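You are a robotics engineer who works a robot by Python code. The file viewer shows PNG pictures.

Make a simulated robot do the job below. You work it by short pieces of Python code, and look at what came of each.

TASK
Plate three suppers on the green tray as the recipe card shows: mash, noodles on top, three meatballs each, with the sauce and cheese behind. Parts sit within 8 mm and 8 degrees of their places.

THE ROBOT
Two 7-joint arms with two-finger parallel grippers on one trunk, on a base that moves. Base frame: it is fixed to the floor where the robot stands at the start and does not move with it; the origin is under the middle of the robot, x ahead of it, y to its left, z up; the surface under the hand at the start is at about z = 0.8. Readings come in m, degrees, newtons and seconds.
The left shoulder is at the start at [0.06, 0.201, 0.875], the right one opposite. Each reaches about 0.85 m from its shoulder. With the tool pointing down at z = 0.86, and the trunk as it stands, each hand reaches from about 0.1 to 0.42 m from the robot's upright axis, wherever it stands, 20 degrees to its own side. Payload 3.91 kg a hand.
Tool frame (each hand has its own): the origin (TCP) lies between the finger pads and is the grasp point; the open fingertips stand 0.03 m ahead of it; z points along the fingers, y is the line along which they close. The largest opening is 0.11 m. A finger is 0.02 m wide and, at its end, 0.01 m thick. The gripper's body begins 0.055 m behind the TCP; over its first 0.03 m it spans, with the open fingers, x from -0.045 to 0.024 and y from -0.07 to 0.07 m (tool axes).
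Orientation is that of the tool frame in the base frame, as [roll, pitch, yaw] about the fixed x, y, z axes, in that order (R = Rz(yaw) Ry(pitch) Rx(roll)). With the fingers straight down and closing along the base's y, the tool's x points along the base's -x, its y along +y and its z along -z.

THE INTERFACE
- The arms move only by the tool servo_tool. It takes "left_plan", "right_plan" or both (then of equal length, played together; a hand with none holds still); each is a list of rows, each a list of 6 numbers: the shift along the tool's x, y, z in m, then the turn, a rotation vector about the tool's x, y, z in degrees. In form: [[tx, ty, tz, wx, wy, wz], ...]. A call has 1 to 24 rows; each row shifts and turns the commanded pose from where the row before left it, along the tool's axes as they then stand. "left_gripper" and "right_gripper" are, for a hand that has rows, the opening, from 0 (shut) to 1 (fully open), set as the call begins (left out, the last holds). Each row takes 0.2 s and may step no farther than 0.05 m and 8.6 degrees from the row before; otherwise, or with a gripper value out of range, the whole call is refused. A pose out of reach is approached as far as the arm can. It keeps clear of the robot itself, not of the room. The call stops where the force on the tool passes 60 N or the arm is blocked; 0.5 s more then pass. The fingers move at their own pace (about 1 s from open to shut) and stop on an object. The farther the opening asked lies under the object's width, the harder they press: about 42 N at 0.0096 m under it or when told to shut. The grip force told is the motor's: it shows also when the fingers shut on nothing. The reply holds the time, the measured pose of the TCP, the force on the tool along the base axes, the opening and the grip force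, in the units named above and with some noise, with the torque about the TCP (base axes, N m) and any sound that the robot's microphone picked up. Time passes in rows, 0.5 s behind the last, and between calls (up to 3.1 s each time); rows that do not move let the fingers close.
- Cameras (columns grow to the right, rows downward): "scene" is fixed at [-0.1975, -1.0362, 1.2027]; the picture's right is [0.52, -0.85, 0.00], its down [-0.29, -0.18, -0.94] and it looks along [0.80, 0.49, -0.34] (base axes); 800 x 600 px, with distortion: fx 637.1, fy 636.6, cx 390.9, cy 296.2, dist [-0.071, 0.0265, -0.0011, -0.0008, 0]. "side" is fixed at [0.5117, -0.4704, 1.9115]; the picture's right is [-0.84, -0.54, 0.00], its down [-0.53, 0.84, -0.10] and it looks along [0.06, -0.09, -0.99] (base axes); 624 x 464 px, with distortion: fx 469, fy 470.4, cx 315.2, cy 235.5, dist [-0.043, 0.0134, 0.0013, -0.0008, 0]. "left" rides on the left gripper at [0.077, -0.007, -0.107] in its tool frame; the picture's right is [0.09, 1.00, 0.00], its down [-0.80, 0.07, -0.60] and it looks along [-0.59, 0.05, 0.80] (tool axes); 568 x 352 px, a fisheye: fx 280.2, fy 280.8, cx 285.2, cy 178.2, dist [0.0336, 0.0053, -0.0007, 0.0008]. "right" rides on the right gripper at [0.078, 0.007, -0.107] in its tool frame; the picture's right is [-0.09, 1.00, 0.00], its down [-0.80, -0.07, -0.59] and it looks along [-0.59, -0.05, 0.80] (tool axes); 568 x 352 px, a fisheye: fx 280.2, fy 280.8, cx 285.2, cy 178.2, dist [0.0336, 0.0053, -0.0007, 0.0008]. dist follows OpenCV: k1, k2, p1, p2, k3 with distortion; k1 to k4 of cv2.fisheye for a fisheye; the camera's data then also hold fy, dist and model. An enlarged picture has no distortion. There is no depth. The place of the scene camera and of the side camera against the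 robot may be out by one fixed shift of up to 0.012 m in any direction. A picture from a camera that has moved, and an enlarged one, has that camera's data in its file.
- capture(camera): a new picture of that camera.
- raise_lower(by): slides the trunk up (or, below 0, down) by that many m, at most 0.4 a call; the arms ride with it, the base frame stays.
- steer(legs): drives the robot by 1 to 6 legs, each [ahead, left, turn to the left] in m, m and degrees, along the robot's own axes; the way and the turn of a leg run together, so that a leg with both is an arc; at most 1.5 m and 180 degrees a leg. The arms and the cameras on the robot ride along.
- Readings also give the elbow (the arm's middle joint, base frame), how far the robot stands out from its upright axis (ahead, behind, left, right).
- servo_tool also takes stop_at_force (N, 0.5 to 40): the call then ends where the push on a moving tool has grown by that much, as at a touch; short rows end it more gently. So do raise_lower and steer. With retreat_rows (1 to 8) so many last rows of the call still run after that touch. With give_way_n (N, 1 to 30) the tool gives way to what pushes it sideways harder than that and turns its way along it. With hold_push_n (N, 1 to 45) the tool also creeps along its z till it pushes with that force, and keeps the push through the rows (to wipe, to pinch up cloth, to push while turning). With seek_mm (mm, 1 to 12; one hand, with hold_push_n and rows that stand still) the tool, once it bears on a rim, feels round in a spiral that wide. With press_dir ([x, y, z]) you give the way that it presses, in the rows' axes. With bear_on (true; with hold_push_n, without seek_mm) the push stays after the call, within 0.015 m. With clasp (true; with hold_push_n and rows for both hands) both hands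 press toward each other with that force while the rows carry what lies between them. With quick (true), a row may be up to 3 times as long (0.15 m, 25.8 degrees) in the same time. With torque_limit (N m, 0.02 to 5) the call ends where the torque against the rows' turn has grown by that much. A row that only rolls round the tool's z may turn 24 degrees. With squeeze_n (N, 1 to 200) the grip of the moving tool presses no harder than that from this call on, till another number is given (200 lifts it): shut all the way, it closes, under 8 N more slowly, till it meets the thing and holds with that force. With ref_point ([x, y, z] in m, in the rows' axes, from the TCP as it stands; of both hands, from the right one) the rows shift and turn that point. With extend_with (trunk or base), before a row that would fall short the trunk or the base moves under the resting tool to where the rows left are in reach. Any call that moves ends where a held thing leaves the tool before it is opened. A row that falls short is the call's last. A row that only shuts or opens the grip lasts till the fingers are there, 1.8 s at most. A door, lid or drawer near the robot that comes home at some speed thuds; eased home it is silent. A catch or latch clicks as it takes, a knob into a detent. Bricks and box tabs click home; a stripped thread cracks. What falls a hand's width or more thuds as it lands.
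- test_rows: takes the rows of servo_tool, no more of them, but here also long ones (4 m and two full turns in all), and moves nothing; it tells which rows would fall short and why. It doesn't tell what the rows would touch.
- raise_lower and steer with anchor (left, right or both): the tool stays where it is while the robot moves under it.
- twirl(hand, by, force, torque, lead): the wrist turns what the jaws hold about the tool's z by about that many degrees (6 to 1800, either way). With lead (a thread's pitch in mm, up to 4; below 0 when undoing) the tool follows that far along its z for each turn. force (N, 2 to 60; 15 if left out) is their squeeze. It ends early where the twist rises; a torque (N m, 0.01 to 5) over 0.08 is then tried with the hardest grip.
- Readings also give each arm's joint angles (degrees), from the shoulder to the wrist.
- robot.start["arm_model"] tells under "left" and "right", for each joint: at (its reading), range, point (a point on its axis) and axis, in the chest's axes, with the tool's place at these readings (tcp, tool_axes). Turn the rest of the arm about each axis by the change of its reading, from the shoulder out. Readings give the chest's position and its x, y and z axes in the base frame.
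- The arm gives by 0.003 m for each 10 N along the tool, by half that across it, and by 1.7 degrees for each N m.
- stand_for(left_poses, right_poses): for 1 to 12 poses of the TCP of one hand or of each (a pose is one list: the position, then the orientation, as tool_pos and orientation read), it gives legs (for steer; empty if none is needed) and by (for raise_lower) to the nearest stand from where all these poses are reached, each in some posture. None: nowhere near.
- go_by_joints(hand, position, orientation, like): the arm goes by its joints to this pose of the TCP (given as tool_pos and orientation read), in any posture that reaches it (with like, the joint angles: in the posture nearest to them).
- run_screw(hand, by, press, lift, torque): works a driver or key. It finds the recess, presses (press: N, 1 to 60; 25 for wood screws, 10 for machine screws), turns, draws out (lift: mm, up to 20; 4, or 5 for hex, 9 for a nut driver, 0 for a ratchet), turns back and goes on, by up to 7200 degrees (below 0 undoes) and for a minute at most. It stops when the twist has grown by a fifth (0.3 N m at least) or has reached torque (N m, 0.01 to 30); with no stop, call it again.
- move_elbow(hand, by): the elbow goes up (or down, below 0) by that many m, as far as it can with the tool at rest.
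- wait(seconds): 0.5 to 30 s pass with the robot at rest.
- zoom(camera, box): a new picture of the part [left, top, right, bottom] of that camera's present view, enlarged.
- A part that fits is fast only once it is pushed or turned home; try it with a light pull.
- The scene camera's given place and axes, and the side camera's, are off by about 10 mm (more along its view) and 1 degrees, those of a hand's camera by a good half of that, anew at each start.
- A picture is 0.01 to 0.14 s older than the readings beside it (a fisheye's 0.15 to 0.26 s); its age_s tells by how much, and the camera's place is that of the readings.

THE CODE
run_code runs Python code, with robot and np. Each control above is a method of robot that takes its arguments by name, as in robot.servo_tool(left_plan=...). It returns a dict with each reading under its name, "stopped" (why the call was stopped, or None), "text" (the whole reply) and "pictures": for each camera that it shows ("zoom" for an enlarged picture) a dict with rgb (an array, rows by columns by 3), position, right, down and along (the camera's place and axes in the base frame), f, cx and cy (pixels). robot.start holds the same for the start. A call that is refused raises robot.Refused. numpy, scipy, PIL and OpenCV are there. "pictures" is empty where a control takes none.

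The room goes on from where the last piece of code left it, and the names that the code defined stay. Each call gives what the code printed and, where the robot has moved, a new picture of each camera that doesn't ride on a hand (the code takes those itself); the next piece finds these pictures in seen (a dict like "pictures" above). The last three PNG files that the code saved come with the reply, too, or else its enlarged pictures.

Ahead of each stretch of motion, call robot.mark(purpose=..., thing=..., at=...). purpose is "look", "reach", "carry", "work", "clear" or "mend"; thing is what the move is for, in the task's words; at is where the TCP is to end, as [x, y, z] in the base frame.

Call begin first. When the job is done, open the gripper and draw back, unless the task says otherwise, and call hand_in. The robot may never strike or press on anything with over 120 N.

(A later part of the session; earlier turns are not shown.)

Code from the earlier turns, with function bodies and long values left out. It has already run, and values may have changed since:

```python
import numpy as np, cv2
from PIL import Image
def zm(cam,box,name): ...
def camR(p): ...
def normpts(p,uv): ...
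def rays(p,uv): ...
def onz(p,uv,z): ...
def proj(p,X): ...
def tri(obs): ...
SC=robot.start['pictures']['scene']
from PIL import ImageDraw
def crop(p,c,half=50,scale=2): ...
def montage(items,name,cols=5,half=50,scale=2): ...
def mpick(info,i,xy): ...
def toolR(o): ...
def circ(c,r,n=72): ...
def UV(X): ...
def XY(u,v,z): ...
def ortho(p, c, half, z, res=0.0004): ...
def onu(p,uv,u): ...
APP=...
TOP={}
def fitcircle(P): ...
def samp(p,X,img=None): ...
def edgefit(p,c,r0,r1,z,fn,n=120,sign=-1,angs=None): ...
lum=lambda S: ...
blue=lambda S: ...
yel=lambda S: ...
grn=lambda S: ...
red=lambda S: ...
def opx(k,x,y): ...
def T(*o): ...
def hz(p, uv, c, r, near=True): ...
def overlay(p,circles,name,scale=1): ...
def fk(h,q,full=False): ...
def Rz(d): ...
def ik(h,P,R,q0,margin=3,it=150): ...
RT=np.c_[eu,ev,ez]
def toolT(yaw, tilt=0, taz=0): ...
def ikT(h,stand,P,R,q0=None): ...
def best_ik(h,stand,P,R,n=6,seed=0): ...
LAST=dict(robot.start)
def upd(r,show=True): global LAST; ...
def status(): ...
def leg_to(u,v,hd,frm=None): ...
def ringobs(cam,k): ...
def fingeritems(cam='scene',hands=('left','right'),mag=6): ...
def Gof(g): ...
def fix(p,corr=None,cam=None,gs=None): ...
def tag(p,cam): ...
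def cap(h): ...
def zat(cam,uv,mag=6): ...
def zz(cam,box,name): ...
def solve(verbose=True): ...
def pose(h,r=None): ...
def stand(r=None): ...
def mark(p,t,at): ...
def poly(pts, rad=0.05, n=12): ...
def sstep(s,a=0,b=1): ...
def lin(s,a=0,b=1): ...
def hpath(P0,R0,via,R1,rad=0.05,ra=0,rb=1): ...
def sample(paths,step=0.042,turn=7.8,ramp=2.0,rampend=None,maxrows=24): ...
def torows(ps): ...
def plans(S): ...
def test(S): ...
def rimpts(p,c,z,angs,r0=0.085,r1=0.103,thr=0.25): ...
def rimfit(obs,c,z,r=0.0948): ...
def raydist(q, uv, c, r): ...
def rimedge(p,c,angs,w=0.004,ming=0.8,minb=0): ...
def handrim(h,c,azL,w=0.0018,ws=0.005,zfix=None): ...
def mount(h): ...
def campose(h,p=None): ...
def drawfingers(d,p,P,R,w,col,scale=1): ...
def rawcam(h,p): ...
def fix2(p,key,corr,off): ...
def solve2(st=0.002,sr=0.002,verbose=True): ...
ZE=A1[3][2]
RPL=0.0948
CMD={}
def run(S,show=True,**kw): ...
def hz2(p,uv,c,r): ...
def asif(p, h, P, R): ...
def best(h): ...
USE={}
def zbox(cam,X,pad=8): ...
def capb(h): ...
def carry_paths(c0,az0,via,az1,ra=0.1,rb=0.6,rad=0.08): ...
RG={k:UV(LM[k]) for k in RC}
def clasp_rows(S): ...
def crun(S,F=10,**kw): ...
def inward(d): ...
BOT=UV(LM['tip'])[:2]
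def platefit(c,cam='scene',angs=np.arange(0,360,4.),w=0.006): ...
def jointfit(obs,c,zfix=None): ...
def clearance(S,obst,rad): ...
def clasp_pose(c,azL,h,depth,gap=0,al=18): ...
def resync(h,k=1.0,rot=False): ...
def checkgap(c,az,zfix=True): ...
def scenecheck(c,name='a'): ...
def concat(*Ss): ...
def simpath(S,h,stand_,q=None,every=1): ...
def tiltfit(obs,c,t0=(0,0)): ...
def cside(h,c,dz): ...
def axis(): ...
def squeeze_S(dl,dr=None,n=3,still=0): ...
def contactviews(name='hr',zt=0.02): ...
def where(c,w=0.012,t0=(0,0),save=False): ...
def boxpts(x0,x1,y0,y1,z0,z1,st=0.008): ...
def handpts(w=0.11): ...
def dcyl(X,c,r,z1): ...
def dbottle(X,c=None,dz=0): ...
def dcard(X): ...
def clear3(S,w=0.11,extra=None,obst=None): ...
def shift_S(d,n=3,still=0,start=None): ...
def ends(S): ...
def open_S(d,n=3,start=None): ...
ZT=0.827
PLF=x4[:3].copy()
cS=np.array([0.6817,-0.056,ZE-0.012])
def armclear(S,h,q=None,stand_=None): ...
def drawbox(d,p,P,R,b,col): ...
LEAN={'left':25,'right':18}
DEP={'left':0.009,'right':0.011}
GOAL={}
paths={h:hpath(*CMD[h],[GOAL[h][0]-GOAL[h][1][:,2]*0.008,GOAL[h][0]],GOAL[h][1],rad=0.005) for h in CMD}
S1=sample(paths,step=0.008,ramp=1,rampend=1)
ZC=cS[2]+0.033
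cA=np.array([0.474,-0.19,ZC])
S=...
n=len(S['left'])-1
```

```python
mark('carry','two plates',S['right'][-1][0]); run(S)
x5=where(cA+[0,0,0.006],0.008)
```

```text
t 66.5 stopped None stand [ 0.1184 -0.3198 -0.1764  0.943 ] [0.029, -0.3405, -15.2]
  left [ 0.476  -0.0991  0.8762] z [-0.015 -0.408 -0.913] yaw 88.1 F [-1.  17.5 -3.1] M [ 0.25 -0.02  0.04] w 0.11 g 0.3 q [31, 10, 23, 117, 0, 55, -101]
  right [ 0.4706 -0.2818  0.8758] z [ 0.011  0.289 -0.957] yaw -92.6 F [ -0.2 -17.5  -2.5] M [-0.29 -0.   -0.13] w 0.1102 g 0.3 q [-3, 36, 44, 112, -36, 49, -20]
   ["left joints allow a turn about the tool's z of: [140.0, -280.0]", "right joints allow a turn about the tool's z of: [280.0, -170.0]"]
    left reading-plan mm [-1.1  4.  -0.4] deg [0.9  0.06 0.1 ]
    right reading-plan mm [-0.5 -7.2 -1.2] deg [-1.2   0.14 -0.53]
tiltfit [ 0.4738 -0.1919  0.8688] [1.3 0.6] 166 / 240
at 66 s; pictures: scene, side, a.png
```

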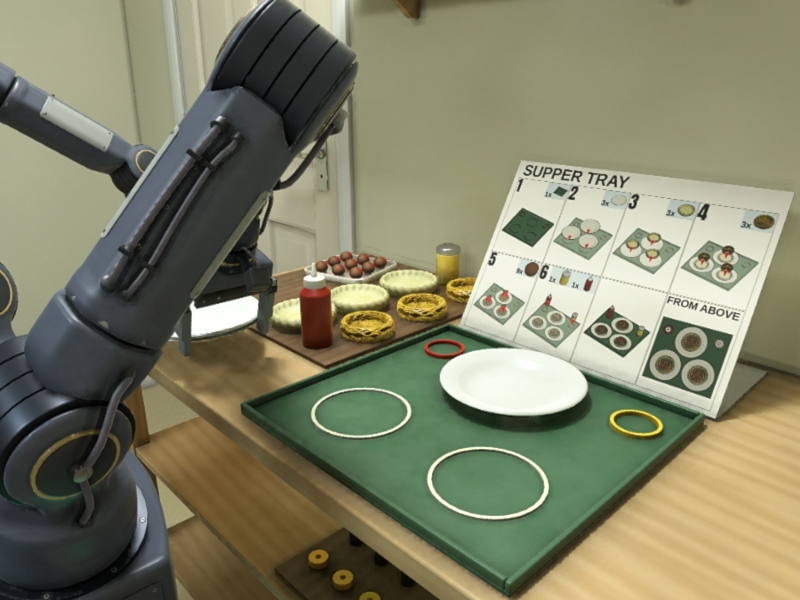

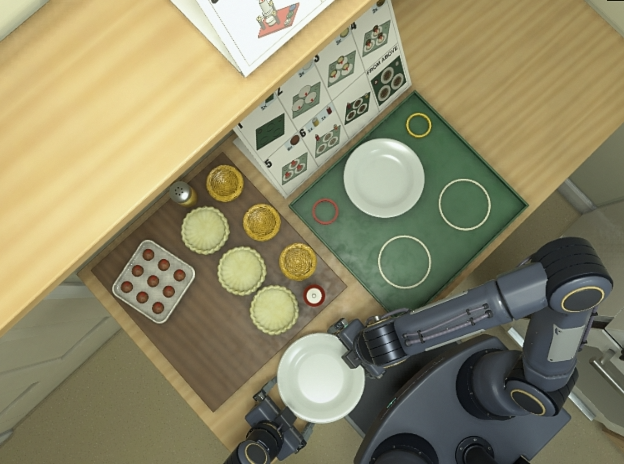

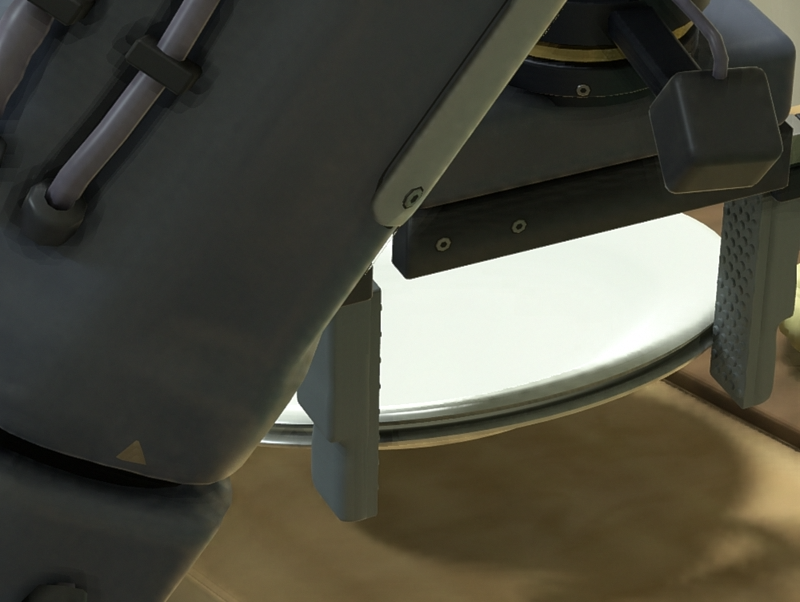

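```python
c=np.array([x5[0],x5[1],x5[2]-0.006]); cN=np.array([*RG['ringNL'][:2],ZT+0.016])
S=sample(carry_paths(c,88,[(0.473,-0.40,c[2]-0.003),(cN[0]-0.005,cN[1]+0.008,c[2]-0.008),cN],90,ra=0.0,rb=0.5,rad=[0.06,0.012]),step=0.0172,ramp=4,rampend=4)
n=len(S['left'])-1; cl=clear3(S); print(n,cl,clearance(S,BOT,0.0234))
for h in S:
    m,qs=armclear(S,h); print(h,m,np.abs(np.diff(qs,axis=0)).max(0).round(1),qs[:,5].min().round(),qs[-1].round())
if n<=24 and cl['bottle']>10:
    mark('carry','two plates',S['right'][-1][0]); run(S)
    x6=where(cN+[0,0,0.006],0.008); contactviews()
```

```text
24 {'bottle': 25, 'card': 231, 'wall': 433} 0.020421667260351082
left {'bottle': 75, 'card': 322, 'wall': 444} [3.2 2.3 0.9 2.9 1.4 1.6 4.1 0.2] 38.0 [-18.  42.  22. 100. -17.  39. -43.   0.]
right {'bottle': 135, 'card': 320, 'wall': 444} [4.  1.7 1.1 2.2 1.4 1.4 4.1 0.2] 48.0 [ 54.  25.  51. 107. -25.  59. -83.   0.]
t 71.6 stopped None stand [ 0.1186 -0.3216 -0.1764  0.9425] [0.029, -0.3405, -15.2]
  left [ 0.5231 -0.4146  0.8551] z [-0.005 -0.405 -0.914] yaw 90.3 F [ 0.1 17.1 -2.5] M [0.29 0.01 0.04] w 0.11 g 0.1 q [-18, 42, 21, 100, -17, 39, -42]
  right [ 0.5245 -0.5972  0.8559] z [-0.005  0.296 -0.955] yaw -90.5 F [  0.4 -17.   -3.4] M [-0.27  0.05 -0.04] w 0.1102 g 0.1 q [55, 24, 51, 106, -25, 60, -82]
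   ["left joints allow a turn about the tool's z of: [160.0, -270.0]", "right joints allow a turn about the tool's z of: [280.0, -120.0]"]
    left reading-plan mm [-2.1  3.6 -1.7] deg [1.1  0.37 0.18]
    right reading-plan mm [-0.6 -7.5 -1.4] deg [-0.8   0.38 -0.34]
tiltfit [ 0.5249 -0.5064  0.8485] [0.2 0.4] 248 / 312
at 72 s; pictures: scene, side, a.png, hr.png
```

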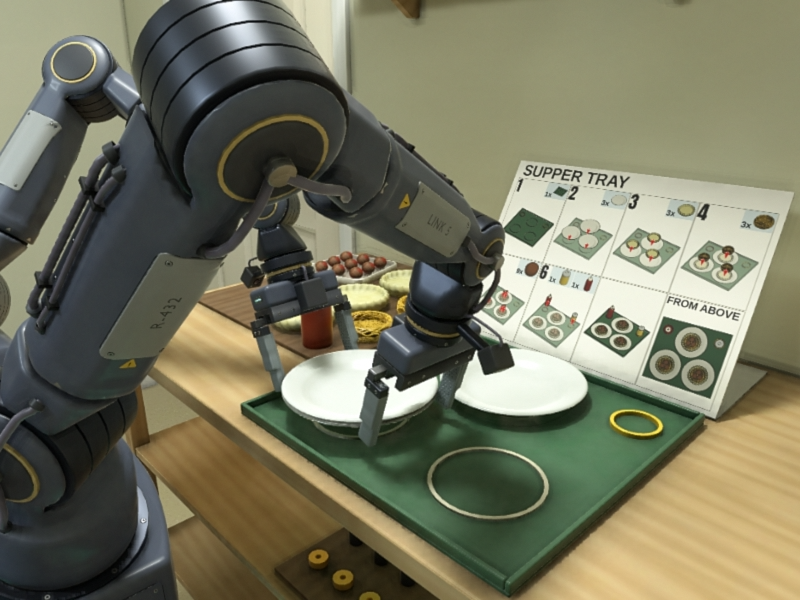

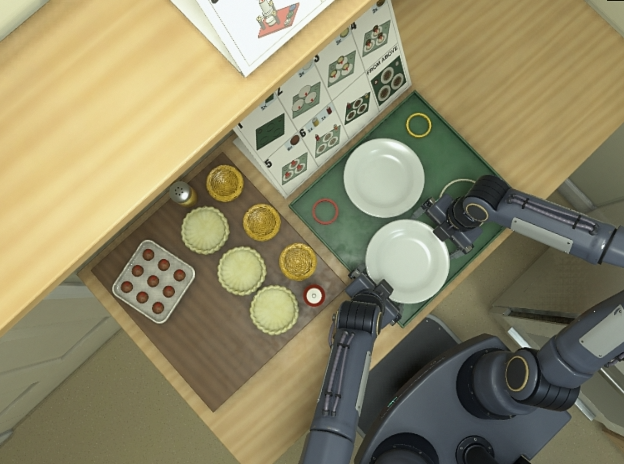

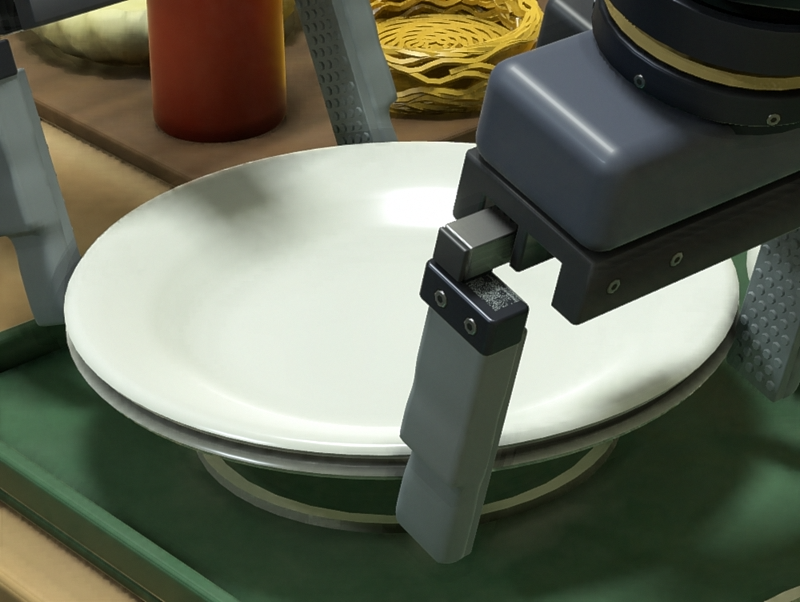

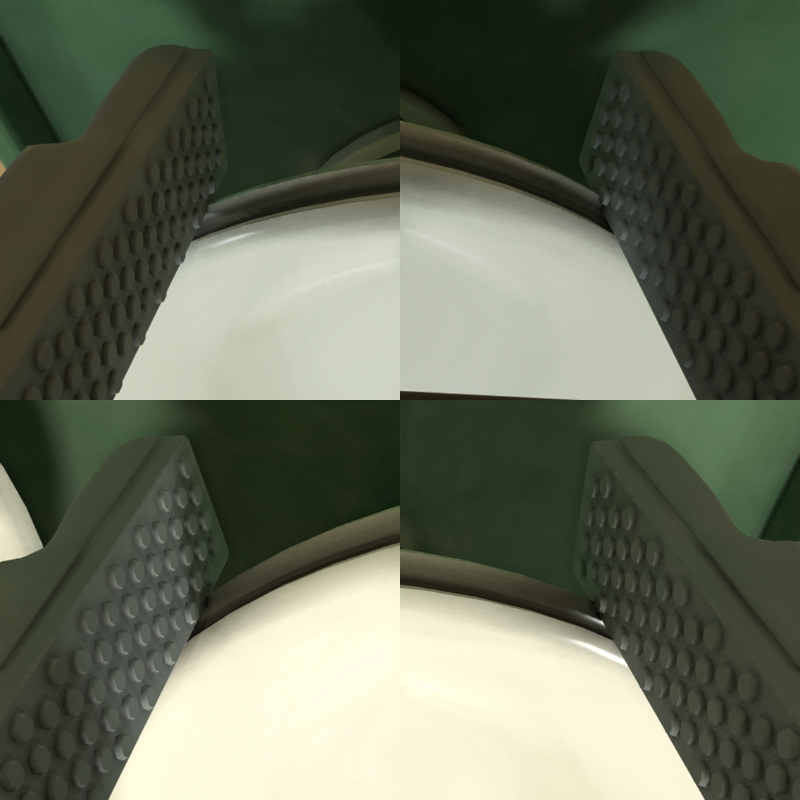

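```python
S1=shift_S([*(RG['ringNL'][:2]-x6[:2]),ZT+0.0002-(x6[2]-0.006)],4,1); S2=open_S(0.009,4,ends(S1))
S=concat(S1,S2)
mark('carry','two plates',S['right'][-1][0]); run(S)
x7=where(np.array([*RG['ringNL'][:2],ZT+0.006]),0.004)
cT=np.array([x7[0],x7[1],ZT+0.006])
paths={}
for h in CMD:
    P1,R1=clasp_pose(cT,90,h,0.0032,0.002,25); GOAL[h]=(P1,R1); print(h,(P1-CMD[h][0])*1000)
    # turn about the fingertip
    t0=CMD[h][0]+CMD[h][1]@[-0.01,0,0.03]; t1=P1+R1@[-0.01,0,0.03]; g=hpath(t0,CMD[h][1],[t1],R1)
    paths[h]=lambda s,g=g:(g(s)[0]-g(s)[1]@[-0.01,0,0.03],g(s)[1])
S=sample(paths,step=0.006,turn=3,ramp=1,rampend=1)
mark('reach','upper plate of the pair',S['right'][-1][0]); run(S)
```

```text
t 74.6 stopped None stand [ 0.1183 -0.3215 -0.1764  0.9426] [0.029, -0.3405, -15.2]
  left [ 0.5247 -0.4107  0.8404] z [-0.002 -0.419 -0.908] yaw 89.9 F [-0.5  0.3  1. ] M [ 0.02 -0.04  0.03] w 0.11 g 0.0 q [-17, 42, 21, 102, -17, 36, -44]
  right [ 0.524  -0.6005  0.841 ] z [-0.     0.309 -0.951] yaw -90.0 F [-0.4  0.5 -0.6] M [-0.01 -0.02  0.02] w 0.1102 g 0.1 q [55, 26, 50, 107, -26, 58, -84]
   ["left joints allow a turn about the tool's z of: [160.0, -280.0]", "right joints allow a turn about the tool's z of: [280.0, -120.0]"]
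    left reading-plan mm [-0.4 -1.  -1.1] deg [ 0.2   0.09 -0.1 ]
    right reading-plan mm [-1.1 -1.2 -1. ] deg [-0.    0.    0.04]
tiltfit [ 0.5244 -0.5069  0.8329] [ 0. -0.] 269 / 317
left [-0.7254  2.256  11.2556]
right [-0.7254 -7.091  10.7771]
t 75.8 stopped None stand [ 0.1183 -0.3216 -0.1764  0.9425] [0.029, -0.3405, -15.2]
  left [ 0.5236 -0.4088  0.8518] z [-0.002 -0.419 -0.908] yaw 89.9 F [-0.4  0.3  0.5] M [ 0.01  0.03 -0.01] w 0.11 g 0.0 q [-16, 41, 22, 102, -17, 38, -44]
  right [ 0.5231 -0.6076  0.8519] z [ 0.001  0.429 -0.903] yaw -90.2 F [ 0.   0.  -0.1] M [0.   0.02 0.  ] w 0.1102 g 0.2 q [62, 27, 54, 105, -19, 61, -91]
   ["left joints allow a turn about the tool's z of: [160.0, -280.0]", "right joints allow a turn about the tool's z of: [290.0, -120.0]"]
    left reading-plan mm [-0.8 -1.4 -1. ] deg [ 0.2   0.09 -0.1 ]
    right reading-plan mm [-1.3 -1.2 -0.9] deg [ 0.4  -0.   -0.16]
at 76 s; pictures: scene, side, a.png
```

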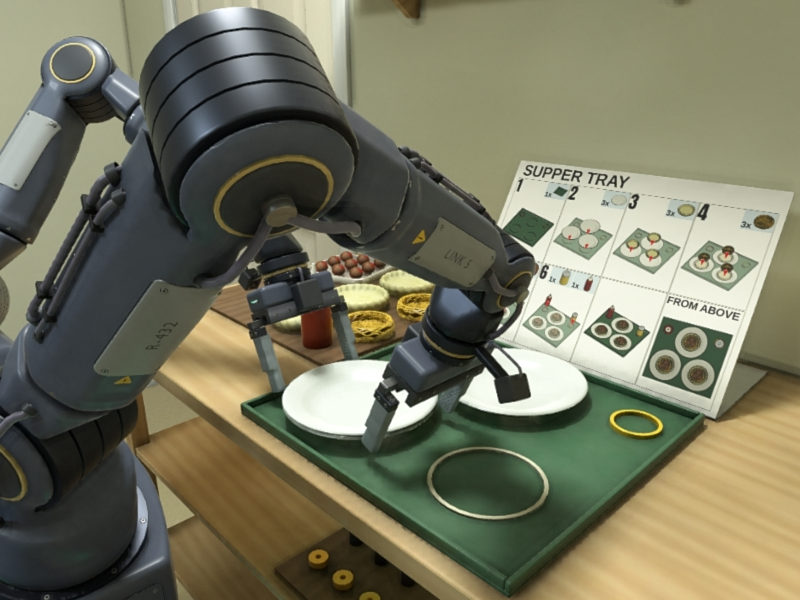

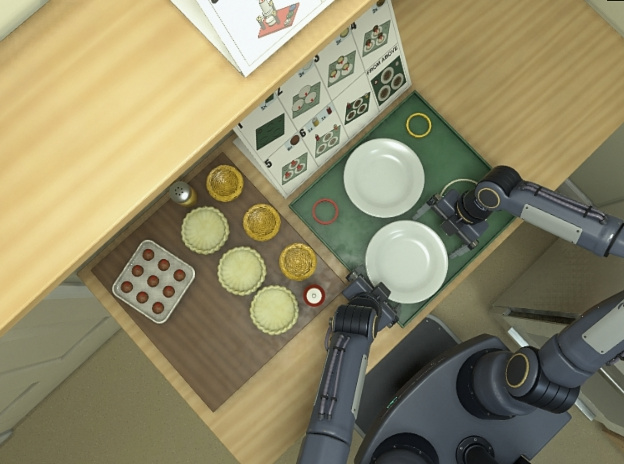

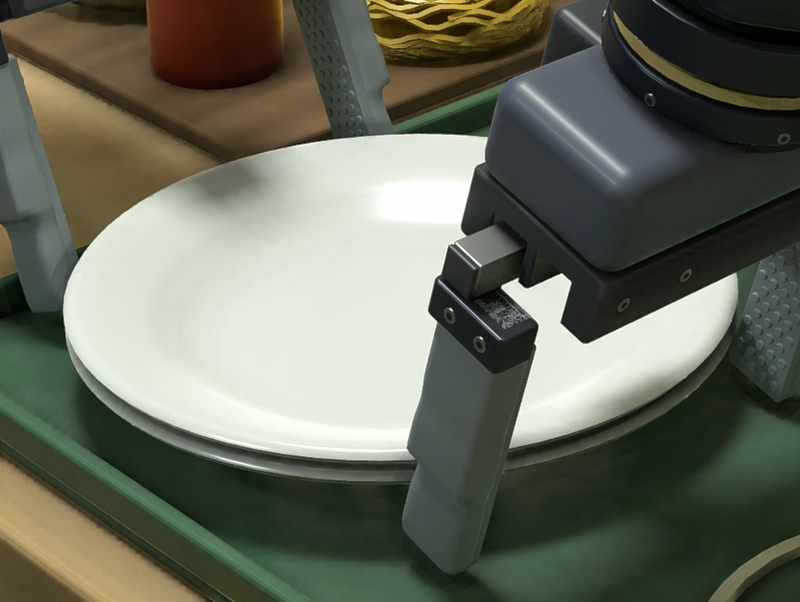

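```python
o=checkgap(cT,90,zfix=False)
items=[]
for h in('left','right'):
    P,R=best(h)
    for sy in(1,-1):
        X=RT@(P+R@[0,sy*0.0558,0.028]); p=zat('scene',proj(fix(SC),X)[0],8)
        im=Image.fromarray(p['rgb']); d=ImageDraw.Draw(im); drawfingers(d,p,P,R,0.111,'red')
        for z_,col in((cT[2],'blue'),(cT[2]-0.006,'cyan')):
            for x,y in proj(fix(p),circ(XY(cT[0],cT[1],z_),RPL,360)): d.point([x,y],fill=col)
        c_=proj(fix(p),X)[0]; items.append(np.array(im.crop((int(c_[0])-130,int(c_[1])-130,int(c_[0])+130,int(c_[1])+130)).resize((520,520),Image.BICUBIC)))
Image.fromarray(np.vstack([np.hstack(items[:2]),np.hstack(items[2:])])).save('a.png')
```

```text
left rim [ 0.5246 -0.5054  0.8333] n 41 / 42 rms 4e-05
   finger: gap 0.4 tip below edge 3.6
   finger: gap 0.8 tip below edge 3.5
right rim [ 0.5264 -0.5095  0.8358] n 51 / 56 rms 0.00012
   finger: gap 1.4 tip below edge 5.8
   finger: gap -0.5 tip below edge 6.0
at 76 s; pictures: hr.png, a.png
```

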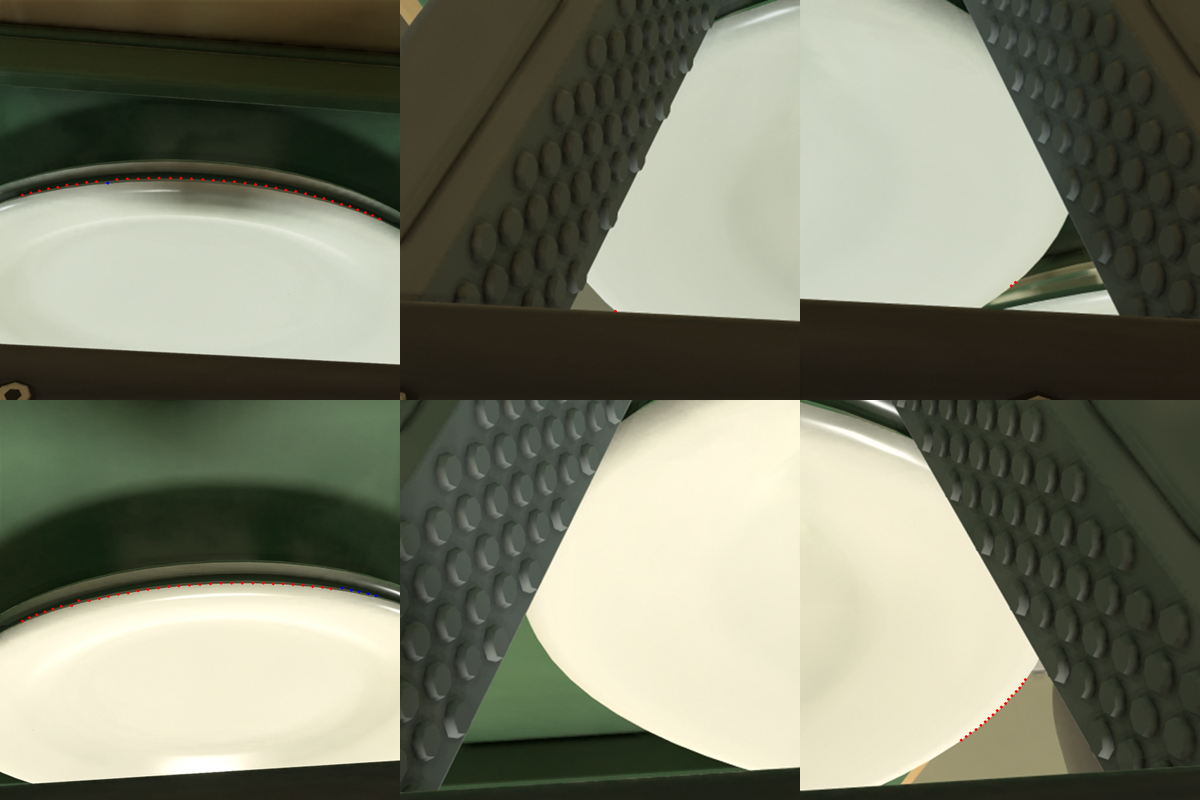

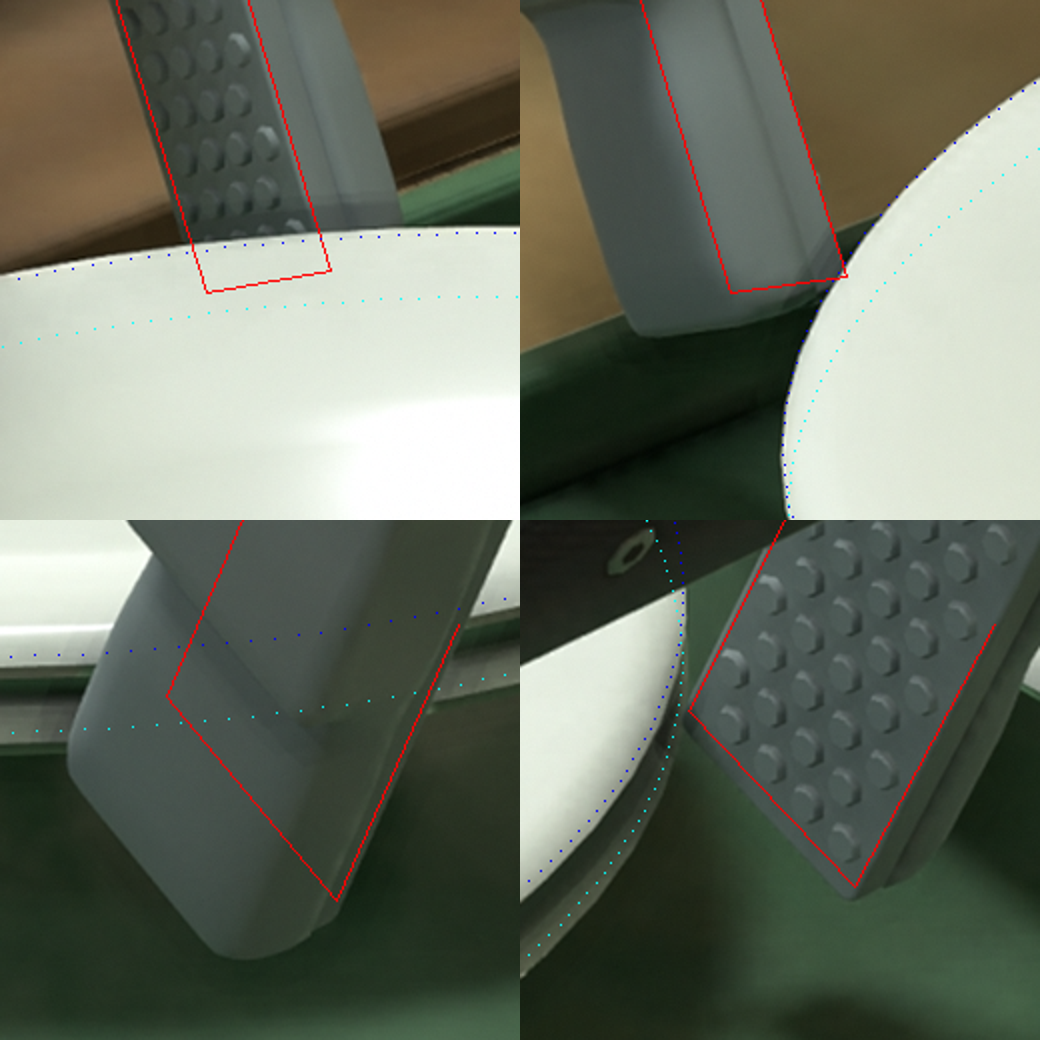

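```python
a=axis(); dz={'left':0.0004,'right':0.0013}; sg={'left':1,'right':-1}
seq=[(0.001,1),(0.003,1),(0.005,1),(0.007,1),(0.008,1),(0.008,1),(0.008,1)]
S={h:[CMD[h]]+[(CMD[h][0]+sg[h]*a*d+[0,0,dz[h]*k],CMD[h][1]) for d,k in seq] for h in CMD}
mark('work','clasp the upper plate',S['right'][-1][0]); run(S)
F=0.5*((RT.T@LAST['left_ft_force'])[1]-(RT.T@LAST['right_ft_force'])[1]); print(F)
for h in CMD: CMD[h]=(CMD[h][0]-[0,0,dz[h]],CMD[h][1])
if 8<F<22:
    mark('carry','upper plate',CMD['right'][0]+[0,0,0.01]); run(shift_S([0,0,0.010],4,2))
    x8=where(cT+[0,0,0.01],0.004); contactviews(zt=0.026)
```

```text
t 77.3 stopped None stand [ 0.1184 -0.3214 -0.1764  0.9426] [0.0291, -0.3405, -15.2]
  left [ 0.5246 -0.4125  0.8524] z [-0.004 -0.41  -0.912] yaw 90.1 F [ 0.1 12.3  2.2] M [ 0.25  0.05 -0.03] w 0.11 g 0.2 q [-18, 41, 21, 101, -17, 39, -43]
  right [ 0.525  -0.6031  0.8542] z [ 0.003  0.418 -0.909] yaw -90.4 F [  1.1 -11.1  -0.6] M [-0.25 -0.03 -0.09] w 0.1102 g 0.1 q [60, 27, 54, 105, -19, 60, -90]
   ["left joints allow a turn about the tool's z of: [160.0, -270.0]", "right joints allow a turn about the tool's z of: [290.0, -120.0]"]
    left reading-plan mm [ 0.2  3.  -0.8] deg [0.8  0.27 0.02]
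    right reading-plan mm [ 0.5 -4.8  0.1] deg [-0.3   0.   -0.36]
11.720347969353632
t 78.6 stopped None stand [ 0.1184 -0.3215 -0.1764  0.9425] [0.029, -0.3405, -15.2]
  left [ 0.5242 -0.4111  0.8615] z [-0.007 -0.407 -0.914] yaw 90.0 F [-2.4 11.7 -2.3] M [ 0.29  0.04 -0.08] w 0.11 g 0.3 q [-18, 41, 22, 100, -16, 40, -43]
  right [ 0.5244 -0.6035  0.8639] z [ 0.004  0.415 -0.91 ] yaw -90.6 F [  1.  -10.7  -0.7] M [-0.26  0.   -0.21] w 0.1102 g 0.2 q [61, 26, 54, 104, -18, 62, -90]
   ["left joints allow a turn about the tool's z of: [160.0, -270.0]", "right joints allow a turn about the tool's z of: [290.0, -120.0]"]
    left reading-plan mm [-0.2  4.3 -1.3] deg [ 1.    0.36 -0.12]
    right reading-plan mm [ 0.  -5.1  1.1] deg [-0.5   0.   -0.56]
tiltfit [ 0.5245 -0.507   0.8419] [-0.6 -0. ] 287 / 320
at 79 s; pictures: scene, side, a.png, hr.png
```

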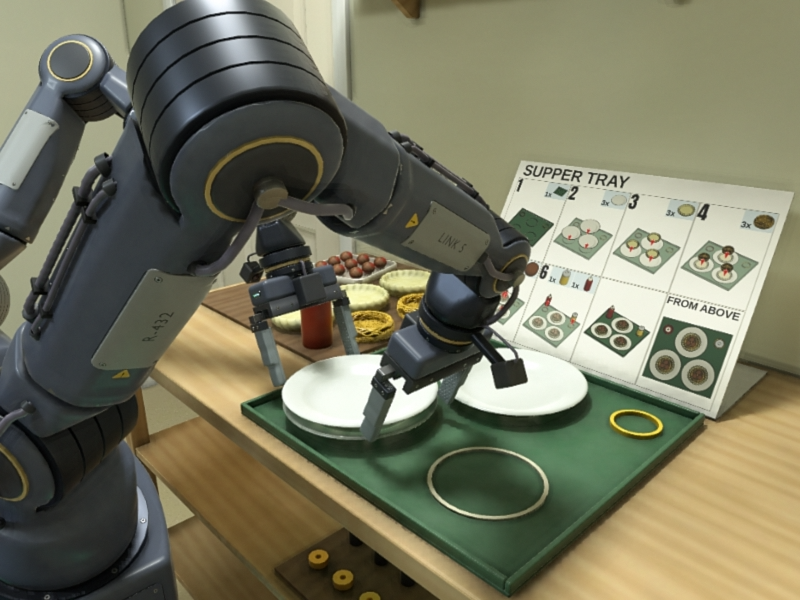

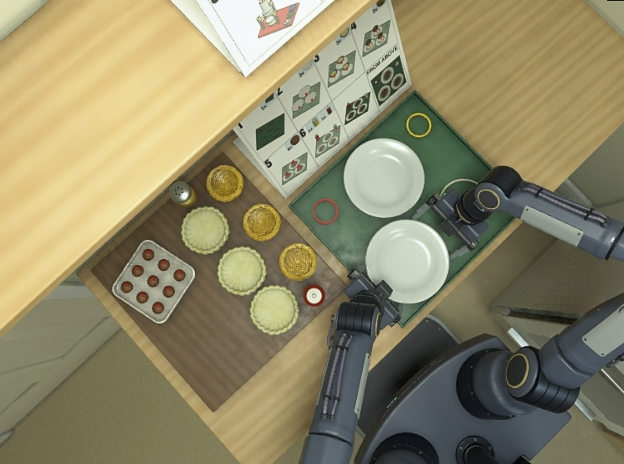

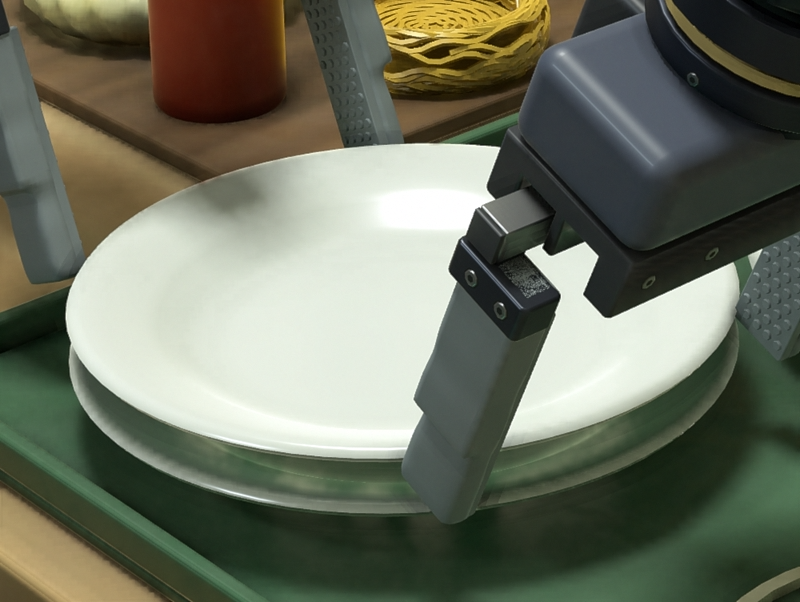

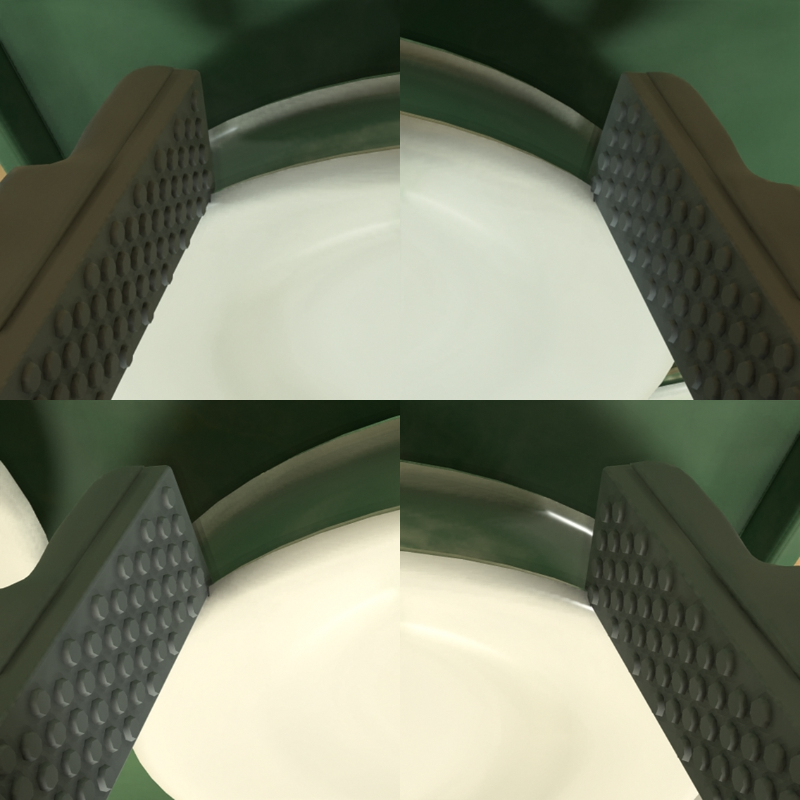

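```python
c=x8[:3].copy(); cR=np.array([*RG['ringNR'][:2],ZT+0.016])
base=carry_paths(c,90,[(c[0],c[1]-0.004,0.8565),(cR[0],cR[1]+0.012,0.8555),cR],90,rad=[(0.008,0.02),(0.03,0.012)])
a=axis()
paths={h:(lambda s,h=h:(base[h](s)[0]+sg[h]*a*0.0012*sstep(s,0,0.05),base[h](s)[1])) for h in base}
S=sample(paths,step=0.0115,ramp=4,rampend=4); n=len(S['left'])-1; print(n,clear3(S)); test(S)
for h in S:
    m,qs=armclear(S,h); print(h,m,np.abs(np.diff(qs,axis=0)).max(0).round(1),qs[:,5].min().round(),qs[-1].round())
print(np.array([p[0] for p in S['left']]).round(3).tolist())
```

```text
23 {'bottle': 41, 'card': 233, 'wall': 433}
23 rows: every row is in reach
left {'bottle': 80, 'card': 319, 'wall': 444} [1.6 1.6 0.3 2.4 0.2 0.8 1.1 0.2] 40.0 [-41.  65.  19.  65. -18.  49. -30.   0.]
right {'bottle': 338, 'card': 319, 'wall': 444} [1.2 1.  0.4 2.  0.5 1.3 1.6 0.2] 62.0 [  71.   36.   50.   76.  -22.   83. -113.    0.]
[[0.524, -0.415, 0.863], [0.524, -0.416, 0.864], [0.524, -0.418, 0.868], [0.524, -0.421, 0.873], [0.524, -0.43, 0.876], [0.524, -0.441, 0.877], [0.525, -0.452, 0.877], [0.525, -0.464, 0.877], [0.525, -0.475, 0.877], [0.525, -0.486, 0.877], [0.525, -0.498, 0.877], [0.525, -0.509, 0.877], [0.525, -0.52, 0.877], [0.525, -0.532, 0.877], [0.525, -0.543, 0.877], [0.525, -0.554, 0.877], [0.525, -0.566, 0.877], [0.525, -0.577, 0.876], [0.525, -0.588, 0.876], [0.525, -0.599, 0.874], [0.525, -0.608, 0.871], [0.525, -0.613, 0.867], [0.525, -0.615, 0.865], [0.525, -0.616, 0.864]]
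at 79 s; pictures: scene, side
```

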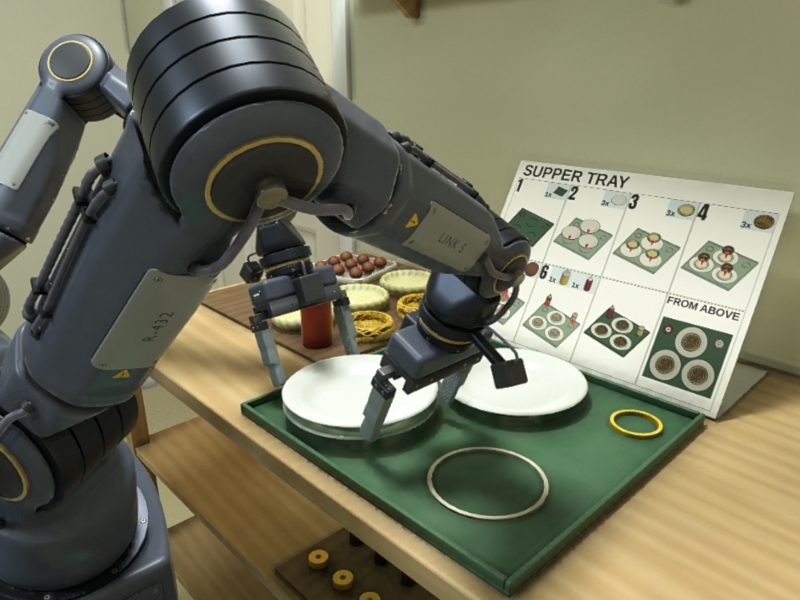

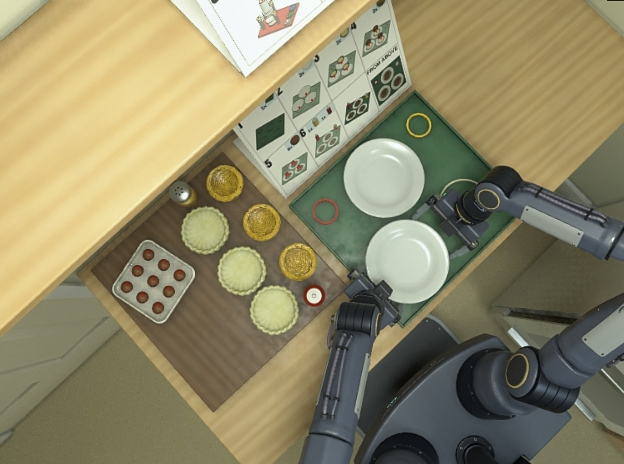

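```python
mark('carry','third plate',S['right'][-1][0]); run(S)
x9=where(cR,0.005)
```

```text
t 83.6 stopped None stand [ 0.1181 -0.3216 -0.1764  0.9435] [0.029, -0.3405, -15.2]
  left [ 0.5261 -0.611   0.8598] z [-0.008 -0.404 -0.915] yaw 89.8 F [-1.6 13.5 -0.8] M [ 0.29  0.04 -0.22] w 0.11 g 0.1 q [-40, 64, 18, 66, -18, 50, -30]
  right [ 0.524  -0.8017  0.863 ] z [ 0.005  0.41  -0.912] yaw -90.7 F [  1.9 -12.5  -1.6] M [-0.26 -0.06 -0.24] w 0.1102 g 0.2 q [71, 35, 50, 76, -22, 82, -113]
   ["left joints allow a turn about the tool's z of: [160.0, -240.0]", "right joints allow a turn about the tool's z of: [310.0, -80.0]"]
    left reading-plan mm [ 1.2  5.2 -4. ] deg [ 1.2   0.36 -0.32]
    right reading-plan mm [-0.9 -4.9 -0.8] deg [-0.8   0.   -0.66]
tiltfit [ 0.5245 -0.7056  0.8419] [-0.6 -0.1] 245 / 302
at 84 s; pictures: scene, side, a.png
```

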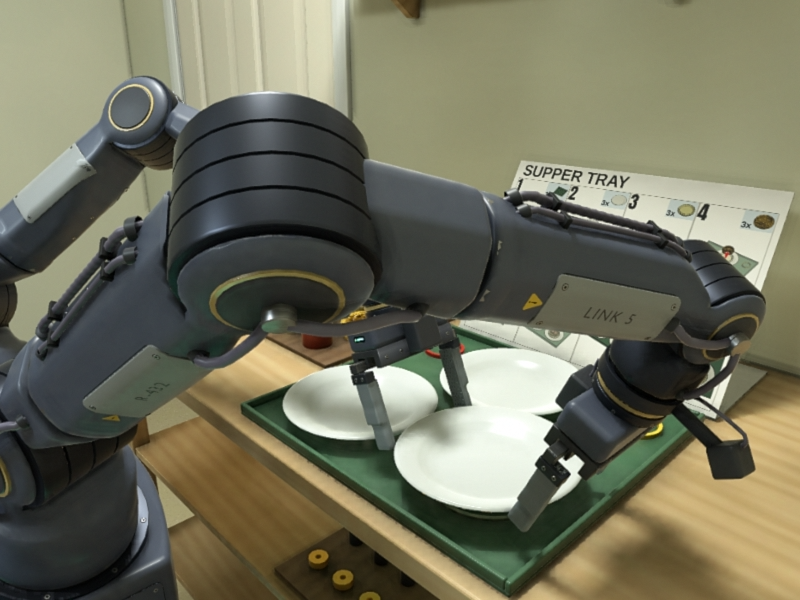

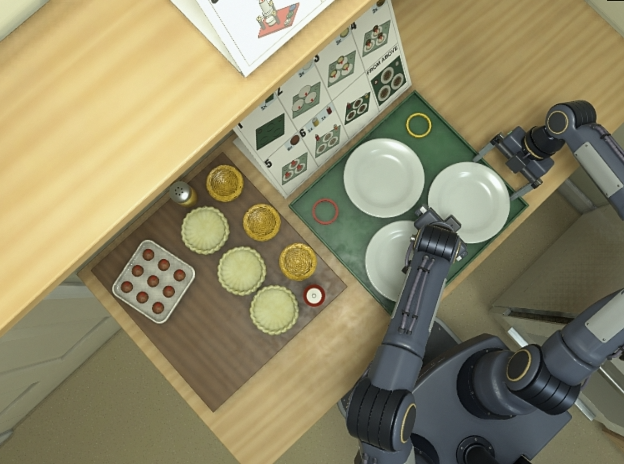

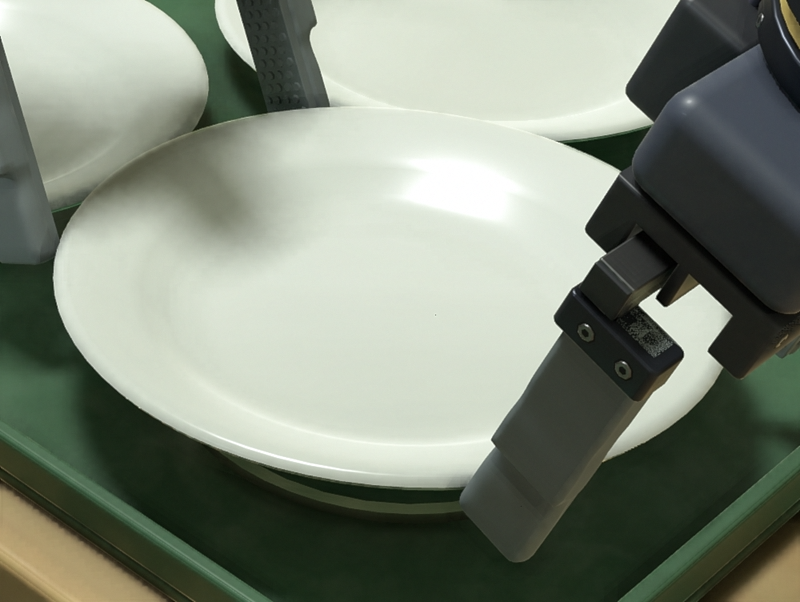

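```python
S1=shift_S([*(RG['ringNR'][:2]-x9[:2]),ZT+0.0002-x9[2]],4,1); S2=open_S(0.0085,4,ends(S1))
S=concat(S1,S2)
mark('carry','third plate',S['right'][-1][0]); run(S)
x10=where(np.array([*RG['ringNR'][:2],ZT]),0.004)
```

```text
t 85.9 stopped None stand [ 0.1196 -0.3232 -0.1764  0.9421] [0.029, -0.3405, -15.2]
  left [ 0.5262 -0.6092  0.8477] z [-0.003 -0.421 -0.907] yaw 90.0 F [-0.6  0.6  0.1] M [0.   0.03 0.04] w 0.11 g 0.2 q [-40, 64, 18, 68, -18, 46, -30]
  right [ 0.5245 -0.8053  0.8481] z [-0.003  0.427 -0.904] yaw -89.9 F [0.5 0.3 0.2] M [ 0.    0.03 -0.01] w 0.1102 g 0.1 q [72, 38, 50, 75, -24, 82, -114]
   ["left joints allow a turn about the tool's z of: [160.0, -240.0]", "right joints allow a turn about the tool's z of: [310.0, -80.0]"]
    left reading-plan mm [ 0.7 -0.5 -1.4] deg [ 0.1   0.18 -0.04]
    right reading-plan mm [-1.1  0.9 -1. ] deg [0.3  0.09 0.18]
tiltfit [ 0.5243 -0.7068  0.827 ] [ 0.  -0.1] 287 / 335
at 86 s; pictures: scene, side, a.png
```

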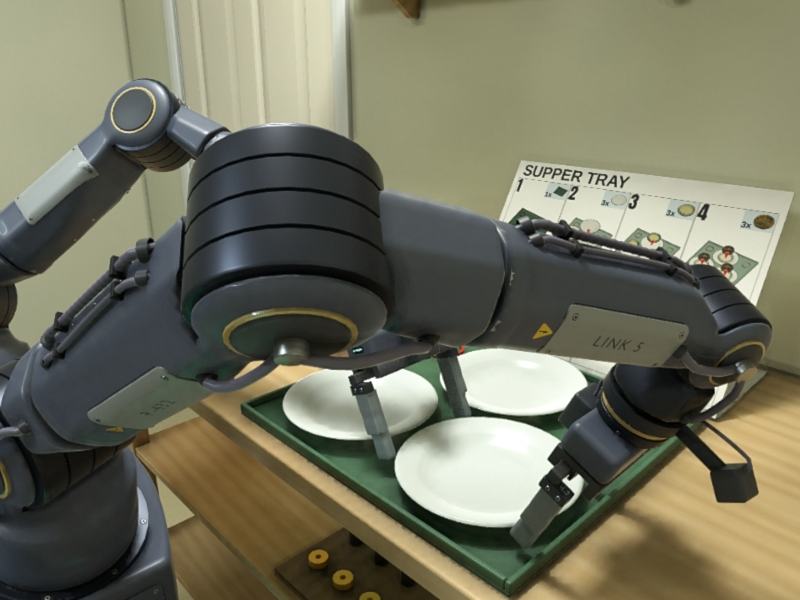

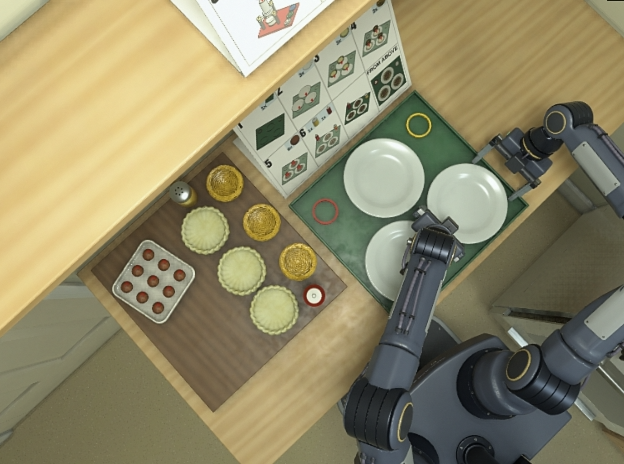

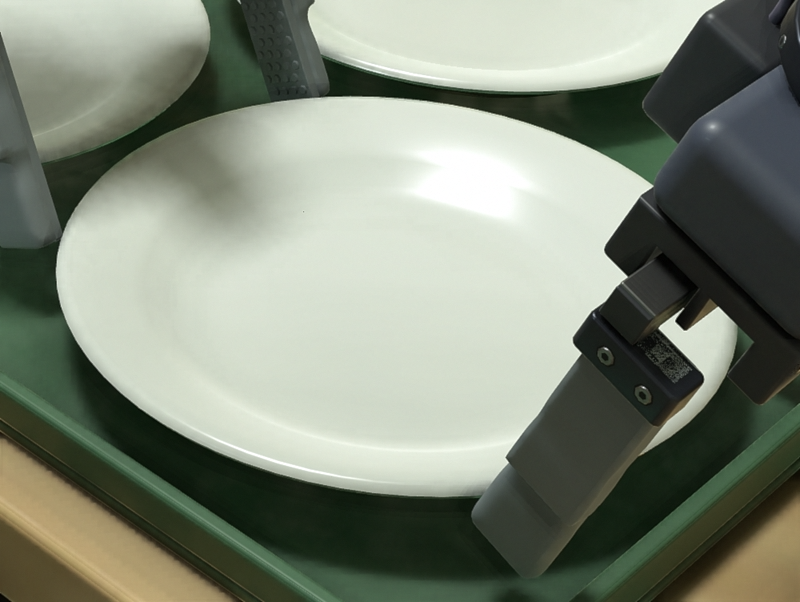

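```python
PLATE={'F':PLF[:2].copy(),'NL':x7[:2].copy(),'NR':x10[:2].copy()}
def remeasure():
    out={}
    for k in['mash1','mash2','mash3']:
        q,e,_=edgefit(TOP[k],APP[k],0.048,0.061,0.826,grn); out[k]=q
    for k in['nest1','nest2','nest3']:
        q,e,_=edgefit(TOP[k],APP[k],0.038,0.05,0.821,yel); out[k]=q
    return out
for k in['mash1','mash2','mash3','nest1','nest2','nest3']:
    u,v,r,z=APP[k]; TOP[k]=zbox('side',circ(XY(u,v,z),r+0.012),6)
PARTS=remeasure(); print(PARTS)
m=PARTS['mash1']; hov=np.array([m[0],m[1]+0.0505,0.93])
P0,R0=CMD['left']; a=axis()
pl=hpath(P0,R0,[P0-R0[:,2]*0.035-a*0.002,(0.54,-0.56,0.99),(0.62,-0.2,1.0),hov],toolT(180),rad=[0.015,0.08,0.05],ra=0.12,rb=0.9)
P0,R0=CMD['right']
pr=hpath(P0,R0,[P0-R0[:,2]*0.035+a*0.002,(0.49,-0.79,0.96),(0.37,-0.60,0.98)],toolT(-40),rad=[0.015,0.08],ra=0.15,rb=1)
S=sample({'left':pl,'right':pr},step=0.04,ramp=2,rampend=3); test(S); print(clear3(S))
for h in S:
    m_,qs=armclear(S,h); print(h,m_,qs[-1].round(),ikT(h,stand(),*S[h][-1],qs[-1][:7])[2][3])
print('hand gap',min(np.linalg.norm(a_[0]-b[0]) for a_,b in zip(S['left'],S['right'])))
```

```text
{'mash1': array([ 0.6498, -0.2117,  0.0556]), 'mash2': array([ 0.7664, -0.2158,  0.0556]), 'mash3': array([ 0.8939, -0.2159,  0.0559]), 'nest1': array([ 0.6935, -0.3248,  0.0433]), 'nest2': array([ 0.8184, -0.325 ,  0.0436]), 'nest3': array([ 0.9465, -0.3232,  0.044 ])}
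19 rows: every row is in reach
{'bottle': 20, 'card': 229, 'wall': 319}
left {'bottle': 160, 'card': 311, 'wall': 319} [-19.  35. -10.  77. -15.  73.  15.   0.] [ 0.361  -0.0839  1.2245]
right {'bottle': 393, 'card': 317, 'wall': 443} [  68.  -34.   44.  121.    5.   75. -169.    0.] [ 0.1064 -0.4539  1.2656]
hand gap 0.19752737721292946
at 86 s; pictures: scene, side, 333_zoom.png, 334_zoom.png, 335_zoom.png
```

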